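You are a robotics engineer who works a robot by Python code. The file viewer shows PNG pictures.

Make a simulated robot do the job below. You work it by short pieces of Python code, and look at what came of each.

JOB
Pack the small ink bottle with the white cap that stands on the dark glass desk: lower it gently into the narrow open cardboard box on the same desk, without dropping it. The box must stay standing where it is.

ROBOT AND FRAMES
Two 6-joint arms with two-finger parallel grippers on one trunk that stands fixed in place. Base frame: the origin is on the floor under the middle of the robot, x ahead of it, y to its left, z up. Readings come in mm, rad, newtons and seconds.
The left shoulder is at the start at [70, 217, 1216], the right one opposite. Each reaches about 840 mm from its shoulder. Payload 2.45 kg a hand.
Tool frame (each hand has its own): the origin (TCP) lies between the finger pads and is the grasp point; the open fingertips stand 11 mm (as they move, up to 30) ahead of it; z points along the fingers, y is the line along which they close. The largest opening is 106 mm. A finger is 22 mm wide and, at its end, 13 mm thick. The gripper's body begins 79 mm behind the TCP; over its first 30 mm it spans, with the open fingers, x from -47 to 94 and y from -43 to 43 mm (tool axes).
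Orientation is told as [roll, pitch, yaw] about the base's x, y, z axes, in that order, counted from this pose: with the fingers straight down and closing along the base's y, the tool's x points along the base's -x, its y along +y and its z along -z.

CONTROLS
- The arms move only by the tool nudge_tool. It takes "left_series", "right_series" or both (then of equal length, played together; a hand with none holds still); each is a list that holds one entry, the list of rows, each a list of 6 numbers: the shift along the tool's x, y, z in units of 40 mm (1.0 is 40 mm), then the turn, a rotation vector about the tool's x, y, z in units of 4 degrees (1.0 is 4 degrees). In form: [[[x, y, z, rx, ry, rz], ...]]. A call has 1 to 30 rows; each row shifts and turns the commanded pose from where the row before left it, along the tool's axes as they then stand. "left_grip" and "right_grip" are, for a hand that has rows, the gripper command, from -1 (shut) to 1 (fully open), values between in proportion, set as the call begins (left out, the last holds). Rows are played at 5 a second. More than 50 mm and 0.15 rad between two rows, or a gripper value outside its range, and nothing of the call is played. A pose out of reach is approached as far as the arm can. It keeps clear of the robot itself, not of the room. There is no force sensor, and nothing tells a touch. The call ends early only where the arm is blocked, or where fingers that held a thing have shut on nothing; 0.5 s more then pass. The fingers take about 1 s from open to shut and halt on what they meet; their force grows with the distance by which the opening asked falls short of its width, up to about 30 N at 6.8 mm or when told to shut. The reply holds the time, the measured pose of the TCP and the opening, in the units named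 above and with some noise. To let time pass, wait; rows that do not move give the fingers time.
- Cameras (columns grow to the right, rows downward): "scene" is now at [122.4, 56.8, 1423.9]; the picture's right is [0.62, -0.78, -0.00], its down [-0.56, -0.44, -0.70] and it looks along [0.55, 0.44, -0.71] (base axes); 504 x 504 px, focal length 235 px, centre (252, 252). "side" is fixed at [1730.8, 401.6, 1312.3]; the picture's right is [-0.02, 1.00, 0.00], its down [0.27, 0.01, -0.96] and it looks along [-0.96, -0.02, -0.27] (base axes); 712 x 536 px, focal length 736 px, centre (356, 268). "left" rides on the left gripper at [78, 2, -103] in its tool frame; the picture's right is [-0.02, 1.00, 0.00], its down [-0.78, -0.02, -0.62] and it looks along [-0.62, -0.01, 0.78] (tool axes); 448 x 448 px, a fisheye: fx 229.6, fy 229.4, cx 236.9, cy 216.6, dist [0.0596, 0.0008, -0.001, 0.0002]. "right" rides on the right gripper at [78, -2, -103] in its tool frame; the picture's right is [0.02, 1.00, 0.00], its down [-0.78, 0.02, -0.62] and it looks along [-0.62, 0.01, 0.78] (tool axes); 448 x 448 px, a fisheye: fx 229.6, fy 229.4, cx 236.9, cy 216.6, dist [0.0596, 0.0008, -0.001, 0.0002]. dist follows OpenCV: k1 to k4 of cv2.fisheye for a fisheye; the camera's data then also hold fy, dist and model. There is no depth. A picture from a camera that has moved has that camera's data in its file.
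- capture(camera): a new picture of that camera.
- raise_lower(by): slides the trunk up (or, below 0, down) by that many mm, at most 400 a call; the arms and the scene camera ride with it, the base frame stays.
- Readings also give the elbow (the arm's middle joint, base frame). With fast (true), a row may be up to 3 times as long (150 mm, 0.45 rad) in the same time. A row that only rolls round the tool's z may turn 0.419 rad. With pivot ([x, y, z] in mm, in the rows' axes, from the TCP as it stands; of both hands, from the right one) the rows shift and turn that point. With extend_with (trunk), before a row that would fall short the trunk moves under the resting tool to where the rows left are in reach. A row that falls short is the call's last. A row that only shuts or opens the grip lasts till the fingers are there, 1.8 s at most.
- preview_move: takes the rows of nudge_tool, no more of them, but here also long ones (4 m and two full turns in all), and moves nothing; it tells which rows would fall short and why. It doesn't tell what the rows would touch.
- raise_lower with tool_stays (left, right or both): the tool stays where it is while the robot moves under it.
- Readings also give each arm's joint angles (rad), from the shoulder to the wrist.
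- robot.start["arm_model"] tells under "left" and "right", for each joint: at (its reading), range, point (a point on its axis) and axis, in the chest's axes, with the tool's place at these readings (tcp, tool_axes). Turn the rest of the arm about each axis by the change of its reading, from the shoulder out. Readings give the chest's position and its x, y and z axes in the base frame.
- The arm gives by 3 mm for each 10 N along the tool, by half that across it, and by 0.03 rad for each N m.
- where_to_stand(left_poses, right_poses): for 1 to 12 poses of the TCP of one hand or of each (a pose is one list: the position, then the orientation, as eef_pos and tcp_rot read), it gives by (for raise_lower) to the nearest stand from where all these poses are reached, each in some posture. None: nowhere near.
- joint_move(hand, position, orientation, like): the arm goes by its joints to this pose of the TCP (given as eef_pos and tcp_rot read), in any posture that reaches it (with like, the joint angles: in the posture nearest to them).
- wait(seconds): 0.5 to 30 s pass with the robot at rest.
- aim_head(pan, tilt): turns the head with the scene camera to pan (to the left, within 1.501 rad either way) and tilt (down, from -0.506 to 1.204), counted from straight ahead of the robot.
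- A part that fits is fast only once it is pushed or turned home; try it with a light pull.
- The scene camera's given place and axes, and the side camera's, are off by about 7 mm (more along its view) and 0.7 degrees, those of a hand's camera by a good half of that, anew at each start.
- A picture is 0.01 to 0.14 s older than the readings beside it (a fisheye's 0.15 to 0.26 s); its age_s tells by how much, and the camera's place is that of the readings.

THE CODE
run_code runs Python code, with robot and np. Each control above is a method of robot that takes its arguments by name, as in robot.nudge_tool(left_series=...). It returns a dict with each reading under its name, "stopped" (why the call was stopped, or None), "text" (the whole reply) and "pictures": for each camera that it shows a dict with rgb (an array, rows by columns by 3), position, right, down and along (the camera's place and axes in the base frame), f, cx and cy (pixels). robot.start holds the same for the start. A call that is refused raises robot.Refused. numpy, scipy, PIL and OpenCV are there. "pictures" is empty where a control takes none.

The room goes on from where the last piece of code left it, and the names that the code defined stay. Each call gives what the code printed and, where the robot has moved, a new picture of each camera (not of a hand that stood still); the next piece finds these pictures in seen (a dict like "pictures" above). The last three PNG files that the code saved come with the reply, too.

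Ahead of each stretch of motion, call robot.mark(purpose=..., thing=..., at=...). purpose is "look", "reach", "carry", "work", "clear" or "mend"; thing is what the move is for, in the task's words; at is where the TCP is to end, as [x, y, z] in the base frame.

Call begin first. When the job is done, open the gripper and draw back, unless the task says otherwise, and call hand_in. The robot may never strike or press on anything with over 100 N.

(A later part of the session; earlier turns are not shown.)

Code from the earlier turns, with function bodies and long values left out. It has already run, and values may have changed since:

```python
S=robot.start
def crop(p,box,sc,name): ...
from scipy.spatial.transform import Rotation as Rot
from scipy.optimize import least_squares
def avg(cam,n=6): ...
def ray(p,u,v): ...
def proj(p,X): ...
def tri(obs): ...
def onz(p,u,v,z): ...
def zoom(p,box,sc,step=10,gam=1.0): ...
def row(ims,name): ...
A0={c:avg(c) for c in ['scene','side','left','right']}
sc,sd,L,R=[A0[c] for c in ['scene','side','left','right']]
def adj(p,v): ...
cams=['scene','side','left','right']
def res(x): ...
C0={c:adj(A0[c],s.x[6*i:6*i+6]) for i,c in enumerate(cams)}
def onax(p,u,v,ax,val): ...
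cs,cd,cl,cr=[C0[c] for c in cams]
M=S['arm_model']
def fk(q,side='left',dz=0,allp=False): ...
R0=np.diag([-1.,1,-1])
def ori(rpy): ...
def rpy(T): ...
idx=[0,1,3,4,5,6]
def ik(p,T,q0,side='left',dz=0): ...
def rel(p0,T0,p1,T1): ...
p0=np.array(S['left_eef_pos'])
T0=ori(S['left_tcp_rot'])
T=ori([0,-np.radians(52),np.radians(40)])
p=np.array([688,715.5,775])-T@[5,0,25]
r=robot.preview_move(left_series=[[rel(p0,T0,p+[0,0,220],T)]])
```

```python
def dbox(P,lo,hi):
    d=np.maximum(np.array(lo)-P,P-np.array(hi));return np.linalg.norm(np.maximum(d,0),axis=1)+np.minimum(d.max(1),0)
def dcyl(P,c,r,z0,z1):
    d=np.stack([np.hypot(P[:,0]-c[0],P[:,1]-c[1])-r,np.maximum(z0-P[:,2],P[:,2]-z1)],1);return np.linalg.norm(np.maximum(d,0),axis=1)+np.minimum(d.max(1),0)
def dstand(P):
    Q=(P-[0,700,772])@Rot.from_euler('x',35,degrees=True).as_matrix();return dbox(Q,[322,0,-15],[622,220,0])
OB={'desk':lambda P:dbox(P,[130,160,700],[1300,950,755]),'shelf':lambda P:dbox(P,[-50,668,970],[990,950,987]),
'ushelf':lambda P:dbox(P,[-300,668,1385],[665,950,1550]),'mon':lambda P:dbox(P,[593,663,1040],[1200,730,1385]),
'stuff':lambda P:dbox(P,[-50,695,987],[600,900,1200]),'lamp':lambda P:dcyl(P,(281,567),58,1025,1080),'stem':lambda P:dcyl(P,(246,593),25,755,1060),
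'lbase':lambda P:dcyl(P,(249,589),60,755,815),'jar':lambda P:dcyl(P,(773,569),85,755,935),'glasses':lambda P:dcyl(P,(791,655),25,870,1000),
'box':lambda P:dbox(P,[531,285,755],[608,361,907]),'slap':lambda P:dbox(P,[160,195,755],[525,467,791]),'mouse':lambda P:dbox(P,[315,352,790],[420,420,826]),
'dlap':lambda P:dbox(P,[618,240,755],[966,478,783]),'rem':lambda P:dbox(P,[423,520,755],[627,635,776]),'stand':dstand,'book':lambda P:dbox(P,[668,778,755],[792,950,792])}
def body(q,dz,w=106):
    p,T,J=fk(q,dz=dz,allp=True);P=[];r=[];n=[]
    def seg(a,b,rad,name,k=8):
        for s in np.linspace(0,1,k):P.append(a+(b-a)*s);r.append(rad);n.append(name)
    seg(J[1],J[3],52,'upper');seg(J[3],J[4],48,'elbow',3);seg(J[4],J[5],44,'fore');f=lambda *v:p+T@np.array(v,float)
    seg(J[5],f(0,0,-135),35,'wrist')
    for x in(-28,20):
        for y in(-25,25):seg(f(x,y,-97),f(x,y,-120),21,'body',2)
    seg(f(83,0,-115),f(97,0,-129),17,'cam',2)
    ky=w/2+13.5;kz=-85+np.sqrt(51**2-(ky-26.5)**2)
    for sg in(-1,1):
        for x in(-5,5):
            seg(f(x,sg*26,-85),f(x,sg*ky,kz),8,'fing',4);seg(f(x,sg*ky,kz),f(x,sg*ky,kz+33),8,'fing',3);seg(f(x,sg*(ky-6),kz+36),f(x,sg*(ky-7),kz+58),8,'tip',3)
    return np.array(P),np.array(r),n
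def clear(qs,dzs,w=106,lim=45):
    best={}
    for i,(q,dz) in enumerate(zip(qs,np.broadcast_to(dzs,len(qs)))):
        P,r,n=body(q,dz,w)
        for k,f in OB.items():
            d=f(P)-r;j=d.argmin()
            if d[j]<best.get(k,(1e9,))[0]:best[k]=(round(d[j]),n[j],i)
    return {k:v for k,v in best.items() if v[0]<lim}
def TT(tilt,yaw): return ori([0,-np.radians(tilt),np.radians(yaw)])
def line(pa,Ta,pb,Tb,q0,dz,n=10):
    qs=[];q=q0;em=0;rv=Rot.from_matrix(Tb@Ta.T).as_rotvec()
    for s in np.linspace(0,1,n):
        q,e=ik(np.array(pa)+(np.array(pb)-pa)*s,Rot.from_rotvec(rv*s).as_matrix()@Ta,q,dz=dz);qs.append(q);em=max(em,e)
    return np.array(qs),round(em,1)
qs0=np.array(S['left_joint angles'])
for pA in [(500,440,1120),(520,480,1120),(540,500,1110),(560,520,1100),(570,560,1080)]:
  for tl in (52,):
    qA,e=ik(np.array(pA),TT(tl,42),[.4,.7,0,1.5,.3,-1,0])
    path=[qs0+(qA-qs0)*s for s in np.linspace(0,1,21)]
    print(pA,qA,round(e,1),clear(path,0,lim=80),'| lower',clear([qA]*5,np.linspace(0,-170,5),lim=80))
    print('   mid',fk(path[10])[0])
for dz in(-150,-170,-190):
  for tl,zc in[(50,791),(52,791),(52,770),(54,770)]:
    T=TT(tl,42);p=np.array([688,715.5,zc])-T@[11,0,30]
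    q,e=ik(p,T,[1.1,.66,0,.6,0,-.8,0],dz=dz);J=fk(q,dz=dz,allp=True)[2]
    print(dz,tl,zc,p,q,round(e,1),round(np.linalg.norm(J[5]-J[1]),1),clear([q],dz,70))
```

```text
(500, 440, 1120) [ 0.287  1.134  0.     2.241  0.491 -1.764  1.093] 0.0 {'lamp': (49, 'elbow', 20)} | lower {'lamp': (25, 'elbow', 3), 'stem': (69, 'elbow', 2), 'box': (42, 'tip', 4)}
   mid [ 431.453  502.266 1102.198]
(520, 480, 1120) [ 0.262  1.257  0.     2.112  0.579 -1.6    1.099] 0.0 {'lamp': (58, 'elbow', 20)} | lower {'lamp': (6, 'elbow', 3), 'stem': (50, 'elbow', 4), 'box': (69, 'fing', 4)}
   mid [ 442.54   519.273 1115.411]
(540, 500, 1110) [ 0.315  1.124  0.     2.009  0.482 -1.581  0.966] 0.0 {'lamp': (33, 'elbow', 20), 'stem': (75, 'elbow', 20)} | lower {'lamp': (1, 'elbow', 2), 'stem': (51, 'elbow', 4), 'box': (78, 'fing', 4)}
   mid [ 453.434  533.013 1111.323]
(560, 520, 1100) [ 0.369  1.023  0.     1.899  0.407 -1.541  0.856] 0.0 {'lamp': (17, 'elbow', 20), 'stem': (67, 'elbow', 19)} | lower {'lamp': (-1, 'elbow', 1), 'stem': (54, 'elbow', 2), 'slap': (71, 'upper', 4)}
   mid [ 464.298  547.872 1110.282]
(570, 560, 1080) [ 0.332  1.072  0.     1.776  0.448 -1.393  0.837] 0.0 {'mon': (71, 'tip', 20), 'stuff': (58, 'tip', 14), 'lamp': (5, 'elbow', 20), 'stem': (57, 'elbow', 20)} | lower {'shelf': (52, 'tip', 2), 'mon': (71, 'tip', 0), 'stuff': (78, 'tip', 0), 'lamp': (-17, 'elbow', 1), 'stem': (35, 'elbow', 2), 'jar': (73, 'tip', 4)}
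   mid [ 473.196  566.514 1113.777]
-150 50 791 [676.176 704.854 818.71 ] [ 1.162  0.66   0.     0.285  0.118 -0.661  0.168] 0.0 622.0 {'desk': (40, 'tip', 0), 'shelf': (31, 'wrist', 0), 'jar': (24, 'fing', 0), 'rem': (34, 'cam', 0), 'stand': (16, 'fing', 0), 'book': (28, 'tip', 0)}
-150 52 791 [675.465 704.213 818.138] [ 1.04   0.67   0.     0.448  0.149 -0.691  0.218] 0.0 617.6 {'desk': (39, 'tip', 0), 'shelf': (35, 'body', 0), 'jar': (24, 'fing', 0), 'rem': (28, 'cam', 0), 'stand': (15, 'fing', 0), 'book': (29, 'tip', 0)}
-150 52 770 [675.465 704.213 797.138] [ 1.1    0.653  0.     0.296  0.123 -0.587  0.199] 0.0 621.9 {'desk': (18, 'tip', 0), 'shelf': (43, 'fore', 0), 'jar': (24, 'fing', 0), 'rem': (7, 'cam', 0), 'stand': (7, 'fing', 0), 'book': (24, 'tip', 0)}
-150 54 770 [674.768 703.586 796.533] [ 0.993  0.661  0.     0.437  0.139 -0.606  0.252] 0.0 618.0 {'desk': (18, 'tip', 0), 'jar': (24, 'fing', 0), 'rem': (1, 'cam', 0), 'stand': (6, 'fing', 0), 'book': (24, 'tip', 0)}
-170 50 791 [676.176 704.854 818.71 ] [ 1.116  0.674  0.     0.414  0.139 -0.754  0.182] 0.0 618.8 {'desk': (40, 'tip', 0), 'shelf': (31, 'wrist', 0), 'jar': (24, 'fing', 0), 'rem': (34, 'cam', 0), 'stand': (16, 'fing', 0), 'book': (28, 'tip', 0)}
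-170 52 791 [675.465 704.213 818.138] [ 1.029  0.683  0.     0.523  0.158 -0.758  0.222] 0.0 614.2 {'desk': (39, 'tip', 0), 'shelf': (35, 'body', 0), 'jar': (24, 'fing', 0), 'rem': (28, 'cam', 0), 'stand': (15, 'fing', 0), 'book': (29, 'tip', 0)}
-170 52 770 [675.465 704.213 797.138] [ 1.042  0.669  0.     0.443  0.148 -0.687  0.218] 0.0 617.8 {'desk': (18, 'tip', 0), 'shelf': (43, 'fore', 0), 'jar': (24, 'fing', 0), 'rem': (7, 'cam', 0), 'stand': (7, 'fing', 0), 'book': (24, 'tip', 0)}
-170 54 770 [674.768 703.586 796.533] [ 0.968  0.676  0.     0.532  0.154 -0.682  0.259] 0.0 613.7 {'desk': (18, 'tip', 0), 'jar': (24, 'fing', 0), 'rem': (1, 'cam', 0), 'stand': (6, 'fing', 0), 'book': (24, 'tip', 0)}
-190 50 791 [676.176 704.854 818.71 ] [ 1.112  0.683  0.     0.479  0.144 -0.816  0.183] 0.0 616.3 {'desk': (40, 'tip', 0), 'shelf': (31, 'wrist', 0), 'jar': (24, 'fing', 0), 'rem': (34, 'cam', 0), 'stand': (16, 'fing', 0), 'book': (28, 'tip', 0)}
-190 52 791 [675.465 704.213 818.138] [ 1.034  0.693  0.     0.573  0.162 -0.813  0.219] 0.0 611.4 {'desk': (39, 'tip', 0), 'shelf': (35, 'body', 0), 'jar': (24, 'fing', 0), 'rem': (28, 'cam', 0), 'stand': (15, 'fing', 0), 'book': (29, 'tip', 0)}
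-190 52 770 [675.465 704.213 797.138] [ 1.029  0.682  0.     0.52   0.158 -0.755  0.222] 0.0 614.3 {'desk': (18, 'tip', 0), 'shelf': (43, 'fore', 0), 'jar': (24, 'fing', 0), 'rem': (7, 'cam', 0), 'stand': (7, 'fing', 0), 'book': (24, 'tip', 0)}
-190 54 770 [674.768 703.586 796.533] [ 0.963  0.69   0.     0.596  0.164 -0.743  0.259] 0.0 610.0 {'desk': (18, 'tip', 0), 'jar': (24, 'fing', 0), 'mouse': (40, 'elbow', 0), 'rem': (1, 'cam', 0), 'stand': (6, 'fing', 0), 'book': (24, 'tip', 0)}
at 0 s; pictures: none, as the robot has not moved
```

```python
DZ=-170
def minc(d): 
    k=min(d,key=lambda k:d[k][0]);return k,d[k]
for yaw in (42,50):
  T=TT(52,yaw);G=np.array([688,715.5,791.5])-T@[11,0,30];pre=G-T[:,2]*60
  for pA,yA in [((600,480,1150),50),((620,500,1150),55),((630,540,1130),55),((620,520,1140),50),((600,450,1160),50)]:
    TA=TT(52,yA);qA,e=ik(np.array(pA),TA,[.6,.5,0,1.5,0,-1,0])
    path=[qs0+(qA-qs0)*s for s in np.linspace(0,1,21)]
    print(yaw,pA,yA,qA,round(e,1),'mid',fk(path[10])[0],'\n  jm',clear(path,0,lim=80),'\n  lower',clear([qA]*5,np.linspace(0,DZ,5),lim=60))
    qs,e=line(np.array(pA)+[0,0,DZ],TA,pre,T,qA,DZ);print('  topre',e,clear(qs,DZ,70,lim=50))
  qs,e=line(pre,T,G,T,qs[-1],DZ);print('  toG',e,qs[-1],clear(qs,DZ,65))
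```

```text
42 (600, 480, 1150) 50 [ 0.751  0.508  0.     1.74  -0.144 -1.788  0.571] 0.0 mid [ 485.251  572.385 1112.727] 
  jm {'stuff': (57, 'tip', 9), 'lamp': (16, 'elbow', 15), 'stem': (66, 'elbow', 14)} 
  lower {'slap': (34, 'upper', 4), 'mouse': (17, 'upper', 4)}
  topre 0.0 {'shelf': (13, 'body', 9), 'stuff': (45, 'body', 9), 'jar': (14, 'tip', 6), 'slap': (34, 'upper', 0), 'mouse': (17, 'upper', 0), 'stand': (41, 'tip', 9)}
42 (620, 500, 1150) 55 [ 0.836  0.459  0.     1.581 -0.253 -1.734  0.587] 0.0 mid [ 491.39   600.083 1118.594] 
  jm {'mon': (65, 'tip', 16), 'stuff': (31, 'tip', 10), 'lamp': (14, 'elbow', 14), 'stem': (64, 'elbow', 13)} 
  lower {'box': (59, 'cam', 4), 'slap': (47, 'upper', 4), 'mouse': (18, 'upper', 4)}
  topre 0.0 {'shelf': (13, 'body', 9), 'stuff': (45, 'body', 9), 'jar': (7, 'tip', 5), 'slap': (46, 'upper', 2), 'mouse': (18, 'upper', 0), 'stand': (41, 'tip', 9)}
42 (630, 540, 1130) 55 [ 0.824  0.538  0.     1.474 -0.171 -1.621  0.614] 0.0 mid [ 491.189  618.68  1125.174] 
  jm {'mon': (43, 'tip', 17), 'stuff': (12, 'tip', 11), 'lamp': (10, 'elbow', 15), 'stem': (61, 'elbow', 14)} 
  lower {'jar': (25, 'tip', 4), 'box': (56, 'cam', 4), 'slap': (52, 'upper', 4), 'mouse': (27, 'upper', 4)}
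  topre 0.0 {'shelf': (13, 'body', 9), 'stuff': (45, 'body', 9), 'jar': (3, 'tip', 3), 'mouse': (27, 'upper', 0), 'stand': (41, 'tip', 9)}
42 (620, 520, 1140) 50 [ 0.779  0.57   0.     1.594 -0.08  -1.666  0.576] 0.0 mid [ 489.046  595.623 1123.486] 
  jm {'mon': (59, 'tip', 16), 'stuff': (34, 'tip', 11), 'lamp': (13, 'elbow', 15), 'stem': (64, 'elbow', 14)} 
  lower {'jar': (51, 'tip', 4), 'box': (59, 'cam', 4), 'slap': (47, 'upper', 4), 'mouse': (28, 'upper', 4)}
  topre 0.0 {'shelf': (13, 'body', 9), 'stuff': (45, 'body', 9), 'jar': (8, 'tip', 4), 'slap': (47, 'upper', 0), 'mouse': (28, 'upper', 0), 'stand': (41, 'tip', 9)}
42 (600, 450, 1160) 50 [ 0.783  0.4    0.     1.77  -0.258 -1.838  0.525] 0.0 mid [ 490.291  565.18  1106.394] 
  jm {'stuff': (62, 'tip', 9), 'lamp': (16, 'elbow', 14), 'stem': (66, 'elbow', 13)} 
  lower {'slap': (31, 'upper', 4), 'mouse': (8, 'upper', 4)}
  topre 0.0 {'shelf': (13, 'body', 9), 'stuff': (45, 'body', 9), 'jar': (12, 'tip', 6), 'box': (49, 'cam', 2), 'slap': (31, 'upper', 0), 'mouse': (8, 'upper', 0), 'stand': (41, 'tip', 9)}
  toG 0.0 [ 1.029  0.683  0.     0.524  0.158 -0.759  0.222] {'desk': (39, 'tip', 9), 'shelf': (13, 'body', 1), 'stuff': (44, 'body', 1), 'jar': (27, 'fing', 9), 'rem': (29, 'cam', 9), 'stand': (17, 'fing', 9), 'book': (29, 'tip', 9)}
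50 (600, 480, 1150) 50 [ 0.751  0.508  0.     1.74  -0.144 -1.788  0.571] 0.0 mid [ 485.251  572.385 1112.727] 
  jm {'stuff': (57, 'tip', 9), 'lamp': (16, 'elbow', 15), 'stem': (66, 'elbow', 14)} 
  lower {'slap': (34, 'upper', 4), 'mouse': (17, 'upper', 4)}
  topre 0.0 {'shelf': (24, 'body', 9), 'jar': (8, 'tip', 6), 'box': (48, 'cam', 2), 'slap': (34, 'upper', 0), 'mouse': (17, 'upper', 0), 'stand': (46, 'tip', 9)}
50 (620, 500, 1150) 55 [ 0.836  0.459  0.     1.581 -0.253 -1.734  0.587] 0.0 mid [ 491.39   600.083 1118.594] 
  jm {'mon': (65, 'tip', 16), 'stuff': (31, 'tip', 10), 'lamp': (14, 'elbow', 14), 'stem': (64, 'elbow', 13)} 
  lower {'box': (59, 'cam', 4), 'slap': (47, 'upper', 4), 'mouse': (18, 'upper', 4)}
  topre 0.0 {'shelf': (24, 'body', 9), 'jar': (2, 'tip', 5), 'box': (49, 'cam', 2), 'slap': (46, 'upper', 1), 'mouse': (18, 'upper', 0), 'stand': (46, 'tip', 9)}
50 (630, 540, 1130) 55 [ 0.824  0.538  0.     1.474 -0.171 -1.621  0.614] 0.0 mid [ 491.189  618.68  1125.174] 
  jm {'mon': (43, 'tip', 17), 'stuff': (12, 'tip', 11), 'lamp': (10, 'elbow', 15), 'stem': (61, 'elbow', 14)} 
  lower {'jar': (25, 'tip', 4), 'box': (56, 'cam', 4), 'slap': (52, 'upper', 4), 'mouse': (27, 'upper', 4)}
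  topre 0.0 {'shelf': (24, 'body', 9), 'jar': (0, 'tip', 3), 'mouse': (27, 'upper', 0), 'stand': (46, 'tip', 9)}
50 (620, 520, 1140) 50 [ 0.779  0.57   0.     1.594 -0.08  -1.666  0.576] 0.0 mid [ 489.046  595.623 1123.486] 
  jm {'mon': (59, 'tip', 16), 'stuff': (34, 'tip', 11), 'lamp': (13, 'elbow', 15), 'stem': (64, 'elbow', 14)} 
  lower {'jar': (51, 'tip', 4), 'box': (59, 'cam', 4), 'slap': (47, 'upper', 4), 'mouse': (28, 'upper', 4)}
  topre 0.0 {'shelf': (24, 'body', 9), 'jar': (4, 'tip', 5), 'slap': (47, 'upper', 1), 'mouse': (28, 'upper', 0), 'stand': (46, 'tip', 9)}
50 (600, 450, 1160) 50 [ 0.783  0.4    0.     1.77  -0.258 -1.838  0.525] 0.0 mid [ 490.291  565.18  1106.394] 
  jm {'stuff': (62, 'tip', 9), 'lamp': (16, 'elbow', 14), 'stem': (66, 'elbow', 13)} 
  lower {'slap': (31, 'upper', 4), 'mouse': (8, 'upper', 4)}
  topre 0.0 {'shelf': (24, 'body', 9), 'jar': (6, 'tip', 6), 'box': (42, 'cam', 3), 'slap': (31, 'upper', 0), 'mouse': (8, 'upper', 0), 'stand': (46, 'tip', 9)}
  toG 0.0 [ 1.107  0.63   0.     0.431 -0.085 -0.763  0.452] {'desk': (39, 'tip', 9), 'shelf': (24, 'body', 3), 'jar': (20, 'fing', 1), 'mouse': (42, 'elbow', 0), 'rem': (29, 'cam', 9), 'stand': (19, 'fing', 9), 'book': (33, 'tip', 9)}
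at 0 s; pictures: none, as the robot has not moved
```

```python
import time
yaw=45;TG=TT(52,yaw);G=np.array([688,715.5,791.5])-TG@[11,0,30];h=np.array([np.cos(np.radians(yaw)),np.sin(np.radians(yaw)),0]);pre=G-h*65+[0,0,18]
rng=np.random.default_rng(0);out=[];t0=time.time()
while time.time()-t0<25:
    pA=np.array([rng.uniform(480,620),rng.uniform(420,570),rng.uniform(1040,1200)]);yA=rng.uniform(25,70);tA=rng.uniform(50,65)
    TA=TT(tA,yA);qA,e=ik(pA,TA,[.4,.5,0,1.8,0,-1.5,0.5])
    if e>0.1 or qA[5]<-1.9 or qA[3]>2.3: continue
    c1=clear([qs0+(qA-qs0)*s for s in np.linspace(0,1,13)],0,lim=200);c2=clear([qA]*4,np.linspace(0,DZ,4),lim=200)
    m=min(minc(c1)[1][0],minc(c2)[1][0])
    if m<18: continue
    qs,e=line(pA+[0,0,DZ],TA,pre,TG,qA,DZ,6);c3=clear(qs,DZ,75,lim=200)
    out.append((min(m,minc(c3)[1][0]),pA.round(),round(tA),round(yA),qA,minc(c1),minc(c2),minc(c3)))
out.sort(key=lambda o:-o[0])
for o in out[:12]:print(o)
```

```text
(27, array([ 526.,  446., 1148.]), 55, 41, array([ 0.447,  0.898,  0.   ,  2.157,  0.29 , -1.823,  0.842]), ('lamp', (34, 'elbow', 11)), ('lamp', (39, 'elbow', 1)), ('jar', (27, 'fing', 5)))
(27, array([ 501.,  462., 1157.]), 63, 51, array([ 0.356,  0.919,  0.   ,  2.242,  0.074, -1.853,  0.947]), ('lamp', (40, 'elbow', 11)), ('lamp', (45, 'elbow', 1)), ('jar', (27, 'fing', 5)))
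(27, array([ 527.,  471., 1172.]), 64, 45, array([ 0.407,  0.956,  0.   ,  2.166,  0.163, -1.737,  0.899]), ('lamp', (37, 'elbow', 11)), ('lamp', (32, 'elbow', 1)), ('jar', (27, 'fing', 5)))
(27, array([ 528.,  524., 1198.]), 64, 57, array([ 0.58 ,  0.849,  0.   ,  1.99 , -0.012, -1.82 ,  0.782]), ('lamp', (27, 'elbow', 11)), ('lamp', (32, 'elbow', 1)), ('jar', (27, 'fing', 5)))
(27, array([ 489.,  502., 1076.]), 62, 57, array([ 0.046,  1.156,  0.   ,  2.183,  0.15 , -1.691,  1.326]), ('lamp', (36, 'elbow', 12)), ('lamp', (28, 'elbow', 1)), ('jar', (27, 'fing', 5)))
(27, array([ 525.,  462., 1118.]), 54, 43, array([ 0.343,  0.981,  0.   ,  2.134,  0.327, -1.74 ,  0.948]), ('lamp', (36, 'elbow', 11)), ('lamp', (27, 'elbow', 1)), ('jar', (27, 'fing', 5)))
(27, array([ 522.,  460., 1089.]), 54, 46, array([ 0.284,  0.899,  0.   ,  2.138,  0.205, -1.744,  0.962]), ('lamp', (30, 'elbow', 11)), ('box', (34, 'fing', 3)), ('jar', (27, 'fing', 5)))
(27, array([ 524.,  430., 1121.]), 52, 40, array([ 0.397,  0.839,  0.   ,  2.18 ,  0.26 , -1.833,  0.838]), ('lamp', (35, 'elbow', 10)), ('slap', (32, 'upper', 3)), ('jar', (27, 'fing', 5)))
(27, array([ 508.,  473., 1067.]), 56, 51, array([ 0.173,  0.951,  0.   ,  2.156,  0.156, -1.719,  1.092]), ('lamp', (29, 'elbow', 11)), ('box', (29, 'fing', 3)), ('jar', (27, 'fing', 5)))
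(27, array([ 539.,  474., 1102.]), 56, 43, array([ 0.297,  0.955,  0.   ,  2.09 ,  0.25 , -1.643,  0.943]), ('lamp', (27, 'elbow', 11)), ('lamp', (28, 'elbow', 1)), ('jar', (27, 'fing', 5)))
(27, array([ 527.,  486., 1117.]), 60, 50, array([ 0.31 ,  0.923,  0.   ,  2.109,  0.115, -1.711,  0.969]), ('lamp', (28, 'elbow', 11)), ('lamp', (34, 'elbow', 1)), ('jar', (27, 'fing', 5)))
(27, array([ 523.,  424., 1182.]), 58, 38, array([ 0.534,  0.833,  0.   ,  2.209,  0.26 , -1.884,  0.748]), ('lamp', (37, 'elbow', 11)), ('lamp', (45, 'upper', 0)), ('jar', (27, 'fing', 5)))
at 0 s; pictures: none, as the robot has not moved
```

```python
for pA,tA,yA in [((505,460,1150),62,48),((505,460,1125),62,48),((505,460,1110),60,48),((500,465,1110),62,50),((505,460,1095),58,48)]:
    pA=np.array(pA,float);TA=TT(tA,yA);qA,e=ik(pA,TA,[.4,.8,0,2.1,0,-1.7,0.9])
    path=[qs0+(qA-qs0)*s for s in np.linspace(0,1,25)];tp=np.array([fk(q)[0] for q in path])
    qs,e2=line(pA+[0,0,DZ],TA,pre,TG,qA,DZ,14)
    print(pA,qA,'minz',tp[:,2].min().round(),'\n ',clear(path,0,lim=70),'\n ',clear([qA]*8,np.linspace(0,DZ,8),lim=70),'\n ',e2,clear(qs,DZ,70,lim=60))
```

```text
[ 505.  460. 1150.] [ 0.331  0.986  0.     2.238  0.174 -1.81   0.995] minz 1098.0 
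  {'lamp': (42, 'elbow', 23)} 
  {'lamp': (37, 'elbow', 4), 'slap': (59, 'upper', 7)} 
  0.0 {'desk': (58, 'tip', 13), 'shelf': (39, 'body', 13), 'lamp': (35, 'fore', 5), 'stem': (46, 'elbow', 8), 'jar': (29, 'fing', 13), 'slap': (46, 'upper', 11), 'mouse': (47, 'elbow', 13), 'rem': (47, 'cam', 13), 'stand': (35, 'tip', 13)}
[ 505.  460. 1125.] [ 0.241  1.008  0.     2.244  0.159 -1.755  1.062] minz 1082.0 
  {'lamp': (41, 'elbow', 22)} 
  {'lamp': (38, 'elbow', 3), 'box': (58, 'fing', 7), 'slap': (60, 'upper', 7)} 
  0.0 {'desk': (58, 'tip', 13), 'shelf': (39, 'body', 13), 'lamp': (42, 'fore', 5), 'stem': (47, 'elbow', 9), 'jar': (29, 'fing', 13), 'slap': (45, 'upper', 11), 'mouse': (47, 'elbow', 13), 'rem': (47, 'cam', 13), 'stand': (35, 'tip', 13)}
[ 505.  460. 1110.] [ 0.217  1.01   0.     2.233  0.18  -1.745  1.08 ] minz 1074.0 
  {'lamp': (39, 'elbow', 22)} 
  {'lamp': (38, 'elbow', 3), 'box': (47, 'fing', 7), 'slap': (59, 'upper', 7)} 
  0.0 {'desk': (58, 'tip', 13), 'shelf': (39, 'body', 13), 'lamp': (45, 'fore', 5), 'stem': (47, 'elbow', 8), 'lbase': (59, 'elbow', 11), 'jar': (29, 'fing', 13), 'box': (56, 'fing', 0), 'slap': (44, 'upper', 11), 'mouse': (47, 'elbow', 13), 'rem': (47, 'cam', 13), 'stand': (35, 'tip', 13)}
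[ 500.  465. 1110.] [ 0.189  1.016  0.     2.244  0.129 -1.75   1.11 ] minz 1073.0 
  {'lamp': (39, 'elbow', 22)} 
  {'lamp': (39, 'elbow', 1), 'box': (49, 'fing', 7), 'slap': (60, 'upper', 7)} 
  0.0 {'desk': (58, 'tip', 13), 'shelf': (39, 'body', 13), 'lamp': (46, 'fore', 5), 'stem': (47, 'elbow', 9), 'lbase': (59, 'elbow', 11), 'jar': (29, 'fing', 13), 'box': (59, 'fing', 0), 'slap': (44, 'upper', 11), 'mouse': (47, 'cam', 5), 'rem': (47, 'cam', 13), 'stand': (35, 'tip', 13)}
[ 505.  460. 1095.] [ 0.195  1.007  0.     2.22   0.2   -1.735  1.093] minz 1065.0 
  {'lamp': (37, 'elbow', 22)} 
  {'lamp': (38, 'elbow', 3), 'box': (36, 'fing', 7), 'slap': (58, 'upper', 7), 'mouse': (69, 'cam', 7)} 
  0.0 {'desk': (58, 'tip', 13), 'shelf': (39, 'body', 13), 'lamp': (49, 'fore', 5), 'stem': (48, 'elbow', 9), 'lbase': (59, 'elbow', 11), 'jar': (29, 'fing', 13), 'box': (47, 'fing', 0), 'slap': (44, 'upper', 11), 'mouse': (45, 'cam', 5), 'rem': (47, 'cam', 13), 'stand': (35, 'tip', 13)}
at 0 s; pictures: none, as the robot has not moved
```

```python
pA=np.array([505,460,1118.]);TA=TT(60,48);qA,e=ik(pA,TA,[.4,.8,0,2.1,0,-1.7,0.9])
robot.mark(purpose="reach",thing="small ink bottle with the white cap",at=[float(v) for v in G])
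r=robot.joint_move(hand="left",position=pA.tolist(),orientation=rpy(TA).tolist(),like=qA.tolist())
print(qA,r['text'])
```

```text
[ 0.243  1.008  0.     2.232  0.19  -1.762  1.063] clock: 3.4
left_eef_pos: [504.6, 460.9, 1118.1]
left_tcp_rot: [0.01, -1.046, 0.83]
left_gripper_width: 106.0
left_joint angles: [-0.161, 2.117, 0.0, 2.246, 0.785, -1.271, 1.936]
left_elbow: [123.2, 468.2, 1365.7]
right_eef_pos: [606.7, 16.3, 1221.2]
right_tcp_rot: [-0.002, 0.003, 0.0]
right_gripper_width: 106.3
right_joint angles: [1.916, -0.38, 0.0, 0.096, 0.138, -1.984, 0.415]
right_elbow: [321.8, -109.2, 1337.2]
trunk travel left (down, up): [-688.0, 252.0]
chest position: [4.1, 1.9, 1216.8]
chest axes: [[1.0, 0.0, -0.003], [0.0, 1.0, -0.0019], [0.003, 0.0019, 1.0]]
head pan, tilt: [0.67, 0.787]
at 3 s; pictures: scene, left, side
```

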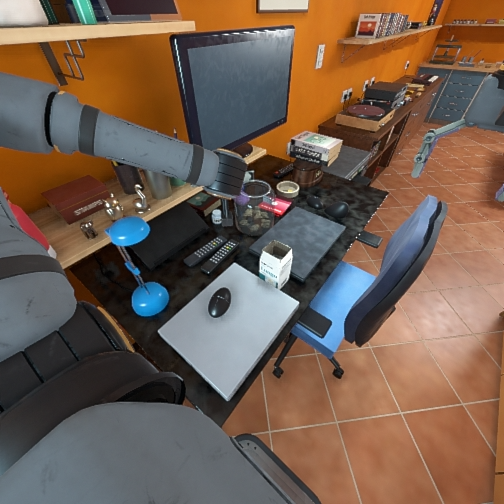

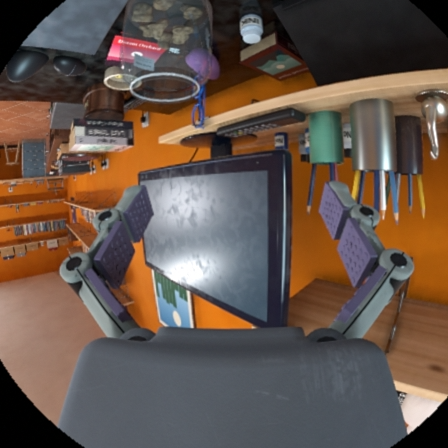

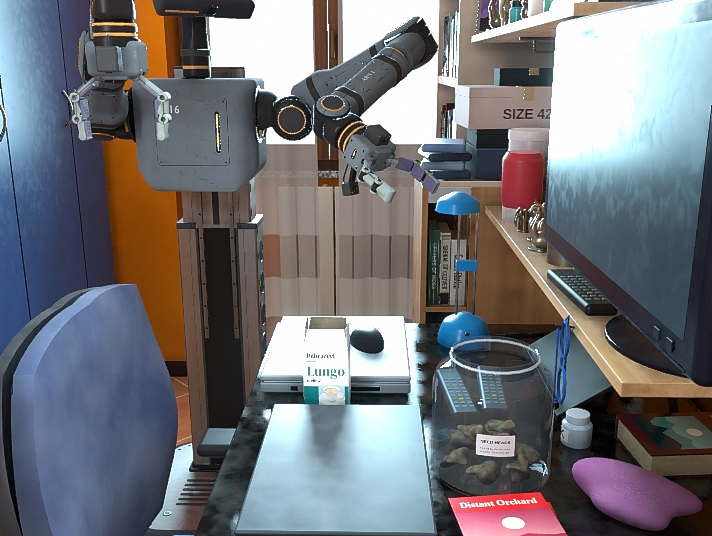

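```python
r1=r;A1={c:avg(c,4) for c in ['left','side','scene']}
q1=np.array(r['left_joint angles']);print(fk(q1)[0])
zoom(A1['left'],(225,0,285,55),14).save('a.png')
rng=np.random.default_rng(1);out=[];t0=time.time()
while time.time()-t0<30:
    pB=np.array([rng.uniform(480,660),rng.uniform(400,580),rng.uniform(1020,1220)]);yB=rng.uniform(40,75);tB=rng.uniform(50,75)
    TB=TT(tB,yB);wr=pB-217*TB[:,2]
    if wr[1]>420: continue
    qB,e=ik(pB,TB,[.4,.5,0,1.8,0,-1.5,0.5])
    if e>0.1 or qB[5]<-1.7 or qB[3]>2.2 or qB[1]>0.54: continue
    path=[q1+(qB-q1)*s for s in np.linspace(0,1,13)];tp=np.array([fk(q)[0] for q in path]);sink=min(tp[0,2],tp[-1,2])-tp[:,2].min()
    c1=clear(path,0,lim=200);c2=clear([qB]*3,np.linspace(0,DZ,3),lim=200)
    m=min(minc(c1)[1][0],minc(c2)[1][0]+20)
    out.append((m,round(sink),pB.round(),round(tB),round(yB),qB,minc(c1),minc(c2)))
out.sort(key=lambda o:-o[0])
for o in [o for o in out if o[1]<35][:12]:print(o)
print()
for o in out[:5]:print(o)
```

```text
[ 501.943  458.022 1122.162]
(29, 0, array([ 579.,  500., 1218.]), 73, 58, array([ 0.698,  0.487,  0.   ,  1.865, -0.468, -1.63 ,  0.586]), ('lamp', (29, 'elbow', 8)), ('mouse', (14, 'upper', 2)))
(28, 0, array([ 581.,  457., 1217.]), 72, 54, array([ 0.689,  0.365,  0.   ,  1.938, -0.527, -1.643,  0.507]), ('lamp', (32, 'elbow', 8)), ('mouse', (8, 'upper', 2)))
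(27, 0, array([ 620.,  443., 1166.]), 61, 40, array([ 0.687,  0.448,  0.   ,  1.844, -0.167, -1.632,  0.493]), ('lamp', (27, 'elbow', 8)), ('mouse', (10, 'upper', 2)))
(27, 0, array([ 566.,  477., 1206.]), 72, 64, array([ 0.697,  0.33 ,  0.   ,  1.871, -0.709, -1.675,  0.572]), ('lamp', (30, 'elbow', 8)), ('slap', (7, 'upper', 2)))
(27, 0, array([ 605.,  415., 1196.]), 64, 54, array([ 0.778,  0.164,  0.   ,  1.821, -0.657, -1.692,  0.462]), ('lamp', (27, 'elbow', 7)), ('slap', (16, 'upper', 2)))
(26, 0, array([ 635.,  422., 1182.]), 61, 47, array([ 0.806,  0.251,  0.   ,  1.737, -0.439, -1.661,  0.459]), ('lamp', (26, 'elbow', 7)), ('mouse', (25, 'upper', 2)))
(26, 0, array([ 624.,  435., 1215.]), 67, 52, array([ 0.837,  0.227,  0.   ,  1.742, -0.59 , -1.634,  0.467]), ('lamp', (26, 'elbow', 7)), ('slap', (32, 'upper', 2)))
(26, 0, array([ 609.,  463., 1213.]), 71, 59, array([ 0.795,  0.264,  0.   ,  1.743, -0.681, -1.6  ,  0.54 ]), ('lamp', (26, 'elbow', 7)), ('mouse', (22, 'upper', 2)))
(25, 0, array([ 598.,  478., 1193.]), 70, 62, array([ 0.742,  0.306,  0.   ,  1.754, -0.681, -1.617,  0.598]), ('lamp', (25, 'elbow', 8)), ('mouse', (12, 'upper', 2)))
(25, 0, array([ 642.,  423., 1196.]), 60, 40, array([ 0.835,  0.316,  0.   ,  1.739, -0.281, -1.659,  0.404]), ('lamp', (25, 'elbow', 8)), ('mouse', (18, 'upper', 2)))
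(25, 0, array([ 619.,  472., 1209.]), 61, 41, array([ 0.807,  0.533,  0.   ,  1.777, -0.071, -1.672,  0.454]), ('lamp', (25, 'elbow', 9)), ('mouse', (24, 'upper', 2)))
(24, 0, array([ 657.,  409., 1202.]), 64, 43, array([ 0.853,  0.203,  0.   ,  1.69 , -0.463, -1.58 ,  0.418]), ('lamp', (24, 'elbow', 7)), ('slap', (35, 'upper', 2)))

(29, 0, array([ 579.,  500., 1218.]), 73, 58, array([ 0.698,  0.487,  0.   ,  1.865, -0.468, -1.63 ,  0.586]), ('lamp', (29, 'elbow', 8)), ('mouse', (14, 'upper', 2)))
(28, 0, array([ 581.,  457., 1217.]), 72, 54, array([ 0.689,  0.365,  0.   ,  1.938, -0.527, -1.643,  0.507]), ('lamp', (32, 'elbow', 8)), ('mouse', (8, 'upper', 2)))
(27, 0, array([ 620.,  443., 1166.]), 61, 40, array([ 0.687,  0.448,  0.   ,  1.844, -0.167, -1.632,  0.493]), ('lamp', (27, 'elbow', 8)), ('mouse', (10, 'upper', 2)))
(27, 0, array([ 566.,  477., 1206.]), 72, 64, array([ 0.697,  0.33 ,  0.   ,  1.871, -0.709, -1.675,  0.572]), ('lamp', (30, 'elbow', 8)), ('slap', (7, 'upper', 2)))
(27, 0, array([ 605.,  415., 1196.]), 64, 54, array([ 0.778,  0.164,  0.   ,  1.821, -0.657, -1.692,  0.462]), ('lamp', (27, 'elbow', 7)), ('slap', (16, 'upper', 2)))
at 3 s; pictures: a.png
```

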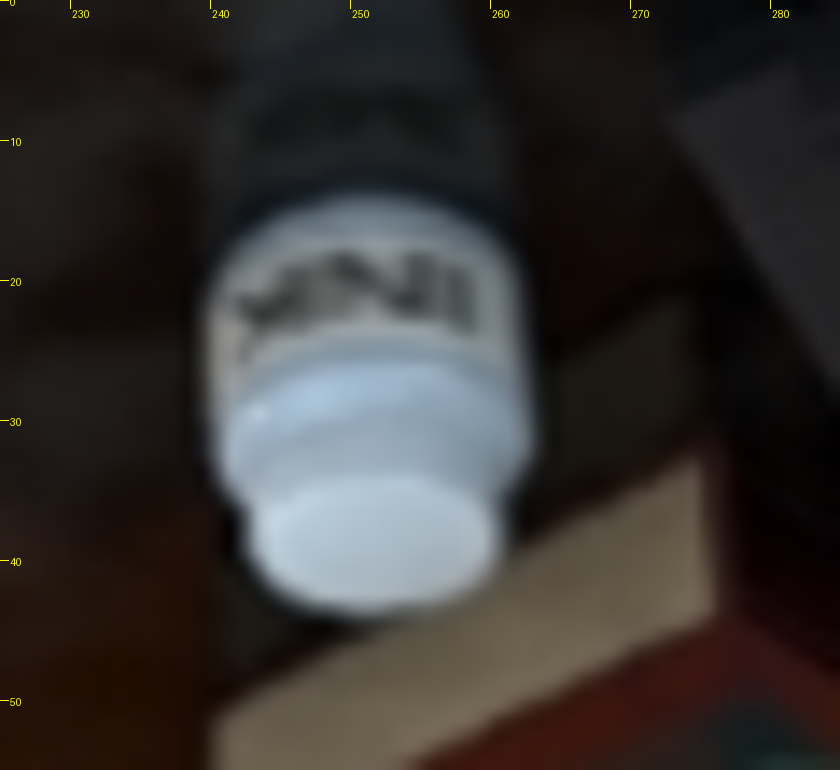

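```python
pB=np.array([622,435,1165.]);TB=TT(60,44);qB,e=ik(pB,TB,[.7,.4,0,1.8,-.3,-1.6,0.5])
path=[q1+(qB-q1)*s for s in np.linspace(0,1,25)];print(qB,clear(path,0,lim=80),clear([qB],-155,lim=80))
try:
    r=robot.joint_move(hand="left",position=pB.tolist(),orientation=rpy(TB).tolist(),like=qB.tolist());print(r['text'])
except robot.Refused as ex: print('refused',ex)
```

```text
[ 0.723  0.36   0.     1.812 -0.29  -1.665  0.485] {'lamp': (26, 'elbow', 16), 'stem': (72, 'elbow', 15)} {'desk': (66, 'upper', 0), 'box': (70, 'cam', 0), 'slap': (30, 'upper', 0), 'mouse': (16, 'upper', 0)}
refused it found no way there; nothing moved
at 3 s; pictures: scene, side
```

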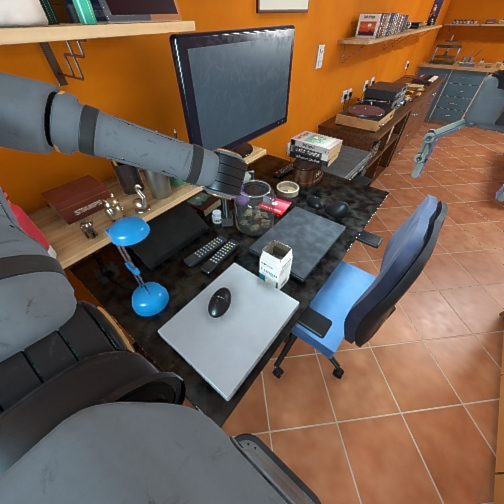

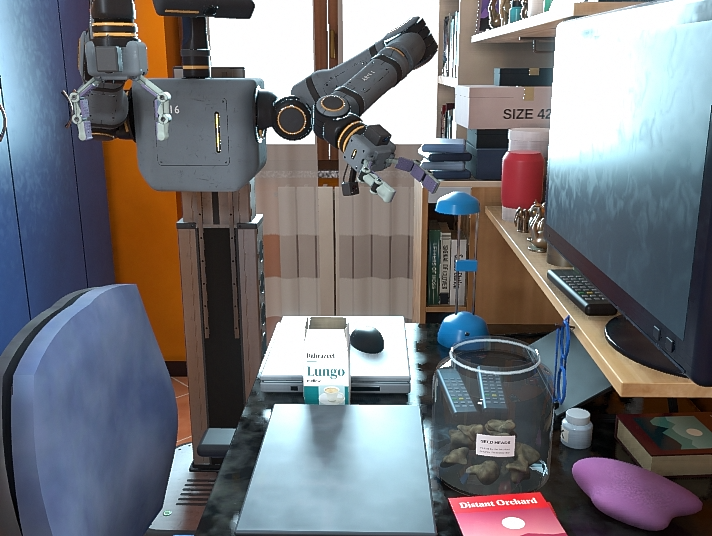

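```python
rng=np.random.default_rng(2);out=[];t0=time.time()
while time.time()-t0<30:
    pB=np.array([rng.uniform(420,620),rng.uniform(340,540),rng.uniform(950,1150)]);yB=rng.uniform(30,70);tB=rng.uniform(50,70)
    TB=TT(tB,yB);wr=pB-217*TB[:,2]
    if wr[1]>380: continue
    qB,e=ik(pB,TB,[.3,.4,0,1.9,0,-1.5,0.5])
    if e>0.1 or qB[5]<-1.8 or qB[3]>2.3 or qB[1]>0.54: continue
    path=[q1+(qB-q1)*s for s in np.linspace(0,1,13)];tp=np.array([fk(q)[0] for q in path]);sink=min(tp[0,2],tp[-1,2])-tp[:,2].min()
    c1=clear(path,0,lim=200)
    out.append((minc(c1)[1][0],round(sink),pB.round(),round(tB),round(yB),qB,minc(c1)))
out.sort(key=lambda o:-o[0])
for o in [o for o in out if o[1]<40][:25]:print(o)
```

```text
(50, 0, array([ 441.,  449., 1002.]), 70, 62, array([-0.163,  0.511,  0.   ,  2.283, -0.632, -1.609,  1.099]), ('lamp', (50, 'elbow', 7)))
(49, 0, array([432., 382., 967.]), 68, 60, array([-0.217, -0.082,  0.   ,  2.289, -1.019, -1.304,  0.864]), ('lamp', (49, 'elbow', 5)))
(49, 0, array([500., 376., 983.]), 66, 37, array([-0.168,  0.39 ,  0.   ,  2.291, -0.432, -1.279,  0.828]), ('lamp', (49, 'elbow', 6)))
(48, 0, array([437., 351., 988.]), 64, 64, array([-0.109, -0.381,  0.   ,  2.276, -1.216, -1.273,  0.726]), ('lamp', (48, 'elbow', 4)))
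(48, 0, array([ 453.,  431., 1028.]), 68, 61, array([-0.037,  0.367,  0.   ,  2.296, -0.69 , -1.64 ,  0.914]), ('lamp', (48, 'elbow', 6)))
(48, 0, array([ 433.,  353., 1032.]), 57, 70, array([ 0.112, -0.323,  0.   ,  2.299, -1.186, -1.597,  0.589]), ('lamp', (48, 'elbow', 5)))
(47, 0, array([480., 358., 997.]), 55, 51, array([ 0.057,  0.031,  0.   ,  2.276, -0.667, -1.617,  0.618]), ('lamp', (47, 'elbow', 5)))
(47, 0, array([ 492.,  346., 1003.]), 69, 52, array([-0.053, -0.25 ,  0.   ,  2.224, -1.042, -1.167,  0.652]), ('lamp', (47, 'elbow', 5)))
(47, 0, array([518., 346., 984.]), 63, 34, array([-0.073,  0.181,  0.   ,  2.261, -0.455, -1.282,  0.615]), ('lamp', (47, 'elbow', 6)))
(47, 0, array([ 467.,  399., 1037.]), 65, 61, array([ 0.068,  0.088,  0.   ,  2.278, -0.853, -1.591,  0.711]), ('lamp', (47, 'elbow', 6)))
(47, 0, array([465., 407., 965.]), 60, 49, array([-0.167,  0.445,  0.   ,  2.285, -0.443, -1.505,  0.972]), ('box', (47, 'tip', 12)))
(47, 0, array([442., 361., 982.]), 67, 70, array([-0.061, -0.32 ,  0.   ,  2.173, -1.305, -1.333,  0.869]), ('lamp', (47, 'elbow', 4)))
(47, 0, array([ 515.,  393., 1089.]), 60, 42, array([ 0.244,  0.509,  0.   ,  2.296, -0.193, -1.751,  0.697]), ('lamp', (47, 'elbow', 8)))
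(47, 0, array([ 530.,  383., 1099.]), 63, 37, array([ 0.243,  0.502,  0.   ,  2.296, -0.176, -1.658,  0.654]), ('lamp', (47, 'elbow', 8)))
(47, 0, array([465., 405., 998.]), 66, 58, array([-0.058,  0.183,  0.   ,  2.26 , -0.765, -1.506,  0.843]), ('lamp', (47, 'elbow', 6)))
(46, 0, array([ 472.,  425., 1009.]), 69, 56, array([-0.075,  0.353,  0.   ,  2.259, -0.666, -1.507,  0.928]), ('lamp', (46, 'elbow', 6)))
(46, 0, array([435., 385., 954.]), 69, 64, array([-0.191, -0.101,  0.   ,  2.208, -1.102, -1.305,  0.947]), ('lamp', (46, 'elbow', 5)))
(46, 0, array([450., 398., 975.]), 54, 61, array([-0.021,  0.248,  0.   ,  2.269, -0.583, -1.727,  0.871]), ('lamp', (46, 'elbow', 6)))
(46, 0, array([508., 378., 996.]), 60, 41, array([-0.017,  0.345,  0.   ,  2.26 , -0.377, -1.469,  0.742]), ('lamp', (46, 'elbow', 6)))
(46, 0, array([480., 349., 967.]), 66, 53, array([-0.111, -0.205,  0.   ,  2.2  , -1.009, -1.194,  0.735]), ('lamp', (46, 'elbow', 5)))
(46, 0, array([ 460.,  395., 1039.]), 61, 63, array([ 0.123,  0.087,  0.   ,  2.282, -0.826, -1.71 ,  0.682]), ('lamp', (46, 'elbow', 6)))
(45, 0, array([ 496.,  418., 1096.]), 68, 54, array([ 0.202,  0.359,  0.   ,  2.283, -0.574, -1.685,  0.695]), ('lamp', (45, 'elbow', 7)))
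(45, 0, array([ 443.,  342., 1016.]), 53, 70, array([ 0.138, -0.326,  0.   ,  2.241, -1.163, -1.641,  0.627]), ('lamp', (45, 'elbow', 5)))
(45, 0, array([ 514.,  347., 1137.]), 60, 47, array([ 0.453, -0.069,  0.   ,  2.264, -0.773, -1.751,  0.282]), ('lamp', (45, 'elbow', 6)))
(45, 0, array([438., 432., 959.]), 67, 64, array([-0.166,  0.282,  0.   ,  2.211, -0.781, -1.525,  1.057]), ('lamp', (45, 'elbow', 6)))
at 3 s; pictures: none, as the robot has not moved
```

```python
for pB,tB,yB in [((512,400,1030),60,43),((530,383,1090),63,38),((490,380,1010),62,45)]:
    pB=np.array(pB,float);TB=TT(tB,yB);qB,e=ik(pB,TB,[.1,.4,0,2.2,-.3,-1.6,0.7])
    path=[q1+(qB-q1)*s for s in np.linspace(0,1,25)];print(qB,clear(path,0,lim=90))
    qs,e=line(pB,TB,pre,TG,qB,0,14);print(e,clear(qs,0,70,lim=70))
    if qB[1]>0.53: continue
    try:
        r=robot.joint_move(hand="left",position=pB.tolist(),orientation=rpy(TB).tolist(),like=qB.tolist());print(r['text']);break
    except robot.Refused as ex: print('refused',ex)
```

```text
[ 0.076  0.499  0.     2.259 -0.26  -1.596  0.802] {'lamp': (44, 'elbow', 14), 'stem': (88, 'elbow', 14)}
0.0 {'desk': (58, 'tip', 13), 'shelf': (39, 'body', 13), 'lamp': (26, 'elbow', 12), 'jar': (29, 'fing', 13), 'slap': (67, 'cam', 11), 'rem': (47, 'cam', 13), 'stand': (35, 'tip', 13)}
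refused it found no way there; nothing moved
[ 0.23   0.451  0.     2.284 -0.234 -1.643  0.64 ] {'lamp': (45, 'elbow', 14)}
0.0 {'desk': (58, 'tip', 13), 'shelf': (39, 'body', 13), 'lamp': (24, 'fore', 10), 'jar': (27, 'tip', 12), 'rem': (47, 'cam', 13), 'stand': (35, 'tip', 13)}
refused it found no way there; nothing moved
[-0.028  0.281  0.     2.313 -0.495 -1.511  0.73 ] {'lamp': (48, 'elbow', 12), 'box': (88, 'tip', 24)}
0.0 {'desk': (58, 'tip', 13), 'shelf': (39, 'body', 13), 'lamp': (27, 'elbow', 13), 'jar': (29, 'fing', 13), 'box': (67, 'fing', 3), 'slap': (62, 'cam', 11), 'mouse': (66, 'cam', 8), 'rem': (47, 'cam', 13), 'stand': (35, 'tip', 13)}
refused it found no way there; nothing moved
at 3 s; pictures: scene, side
```

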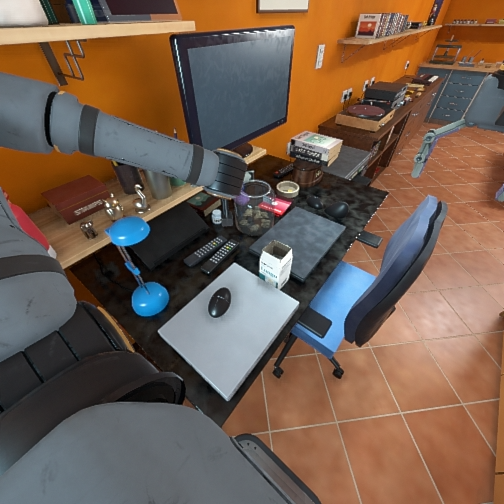

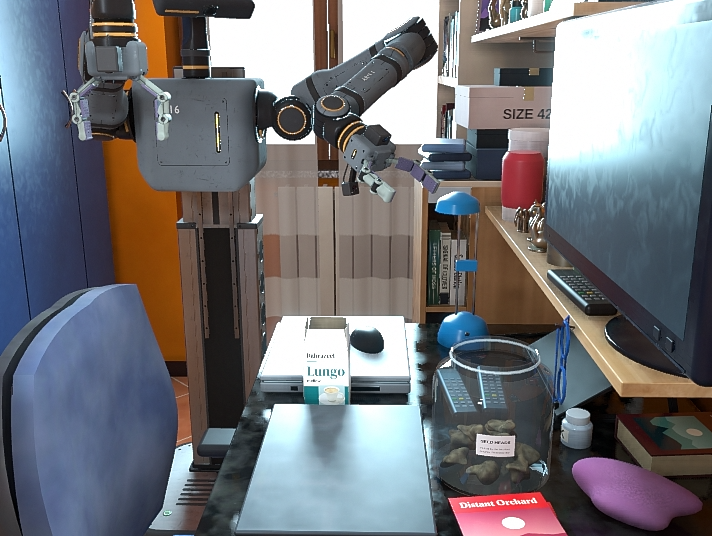

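```python
p1=np.array(r1['left_eef_pos']);T1=ori(r1['left_tcp_rot'])
for pB,tB,yB in [((512,400,1030),60,43),((530,383,1090),63,38),((622,435,1165),60,44)]:
    print(robot.preview_move(left_series=[[rel(p1,T1,pB,TT(tB,yB))]])['text'])
    qB,e=ik(np.array(pB,float),TT(tB,yB),[.1,.4,0,2.2,-.3,-1.6,0.7])
    for s in np.linspace(0,1,6):
        a,_,J=fk(q1+(qB-q1)*s,allp=True);print('  ',a.round(),J[3].round(),J[5].round(),proj(cs,J[3]).round(),proj(cd,J[3]).round())
zoom(A1['side'],(260,0,560,340),3.5,step=20).save('a.png')
zoom(A0['scene'],(0,100,250,504),3,step=20,gam=.7).save('b.png')
```

```text
left hand would fall short: row 1 (row 1: joint 2 at its end (1 is at the shoulder); short by 13.0 mm and 0.0 rad; another posture of the arm reaches the last pose; with extend_with the robot looks for a place from which the rows are in reach)
   [ 502.  458. 1122.] [ 124.  471. 1365.] [ 376.  318. 1230.] [-87.  98.] [408.  44.]
   [ 510.  461. 1104.] [ 107.  507. 1279.] [ 371.  332. 1209.] [-39. 178.] [424.  86.]
   [ 515.  457. 1086.] [  98.  512. 1185.] [ 368.  334. 1186.] [  8. 237.] [426. 130.]
   [ 518.  447. 1067.] [  97.  487. 1094.] [ 368.  323. 1163.] [ 52. 282.] [413. 172.]
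   [ 517.  428. 1048.] [ 105.  434. 1016.] [ 370.  302. 1147.] [ 93. 319.] [389. 208.]
   [ 512.  400. 1030.] [119. 359. 959.] [ 375.  272. 1139.] [133. 350.] [355. 234.]
left hand would fall short: row 1 (row 1: joint 2 at its end (1 is at the shoulder); short by 19.0 mm and 0.035 rad; another posture of the arm reaches the last pose; with extend_with the robot looks for a place from which the rows are in reach)
   [ 502.  458. 1122.] [ 124.  471. 1365.] [ 376.  318. 1230.] [-87.  98.] [408.  44.]
   [ 511.  460. 1114.] [ 105.  507. 1278.] [ 370.  331. 1217.] [-40. 180.] [424.  87.]
   [ 519.  453. 1107.] [ 100.  512. 1181.] [ 367.  331. 1202.] [ 11. 238.] [425. 132.]
   [ 525.  439. 1100.] [ 109.  484. 1090.] [ 369.  318. 1190.] [ 61. 281.] [412. 175.]
   [ 529.  416. 1095.] [ 131.  426. 1014.] [ 373.  295. 1184.] [109. 312.] [386. 211.]
   [ 530.  383. 1090.] [160. 346. 963.] [ 378.  264. 1189.] [154. 337.] [349. 236.]
left hand would fall short: row 1 (row 1: joint 2 at its end (1 is at the shoulder); short by 66.0 mm and 0.017 rad; another posture of the arm reaches the last pose; with extend_with the robot looks for a place from which the rows are in reach)
   [ 502.  458. 1122.] [ 124.  471. 1365.] [ 376.  318. 1230.] [-87.  98.] [408.  44.]
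   [ 524.  499. 1164.] [  99.  508. 1275.] [ 384.  357. 1250.] [-45. 183.] [425.  88.]
   [ 536.  531. 1181.] [ 108.  510. 1177.] [ 396.  383. 1254.] [ 20. 238.] [425. 134.]
   [ 554.  539. 1175.] [ 150.  476. 1093.] [ 418.  387. 1250.] [ 85. 268.] [409. 176.]
   [ 584.  508. 1163.] [ 212.  411. 1040.] [ 452.  361. 1253.] [145. 282.] [379. 205.]
   [ 622.  435. 1165.] [ 276.  321. 1028.] [ 487.  304. 1274.] [200. 287.] [335. 217.]
at 3 s; pictures: scene, side, a.png, b.png
```

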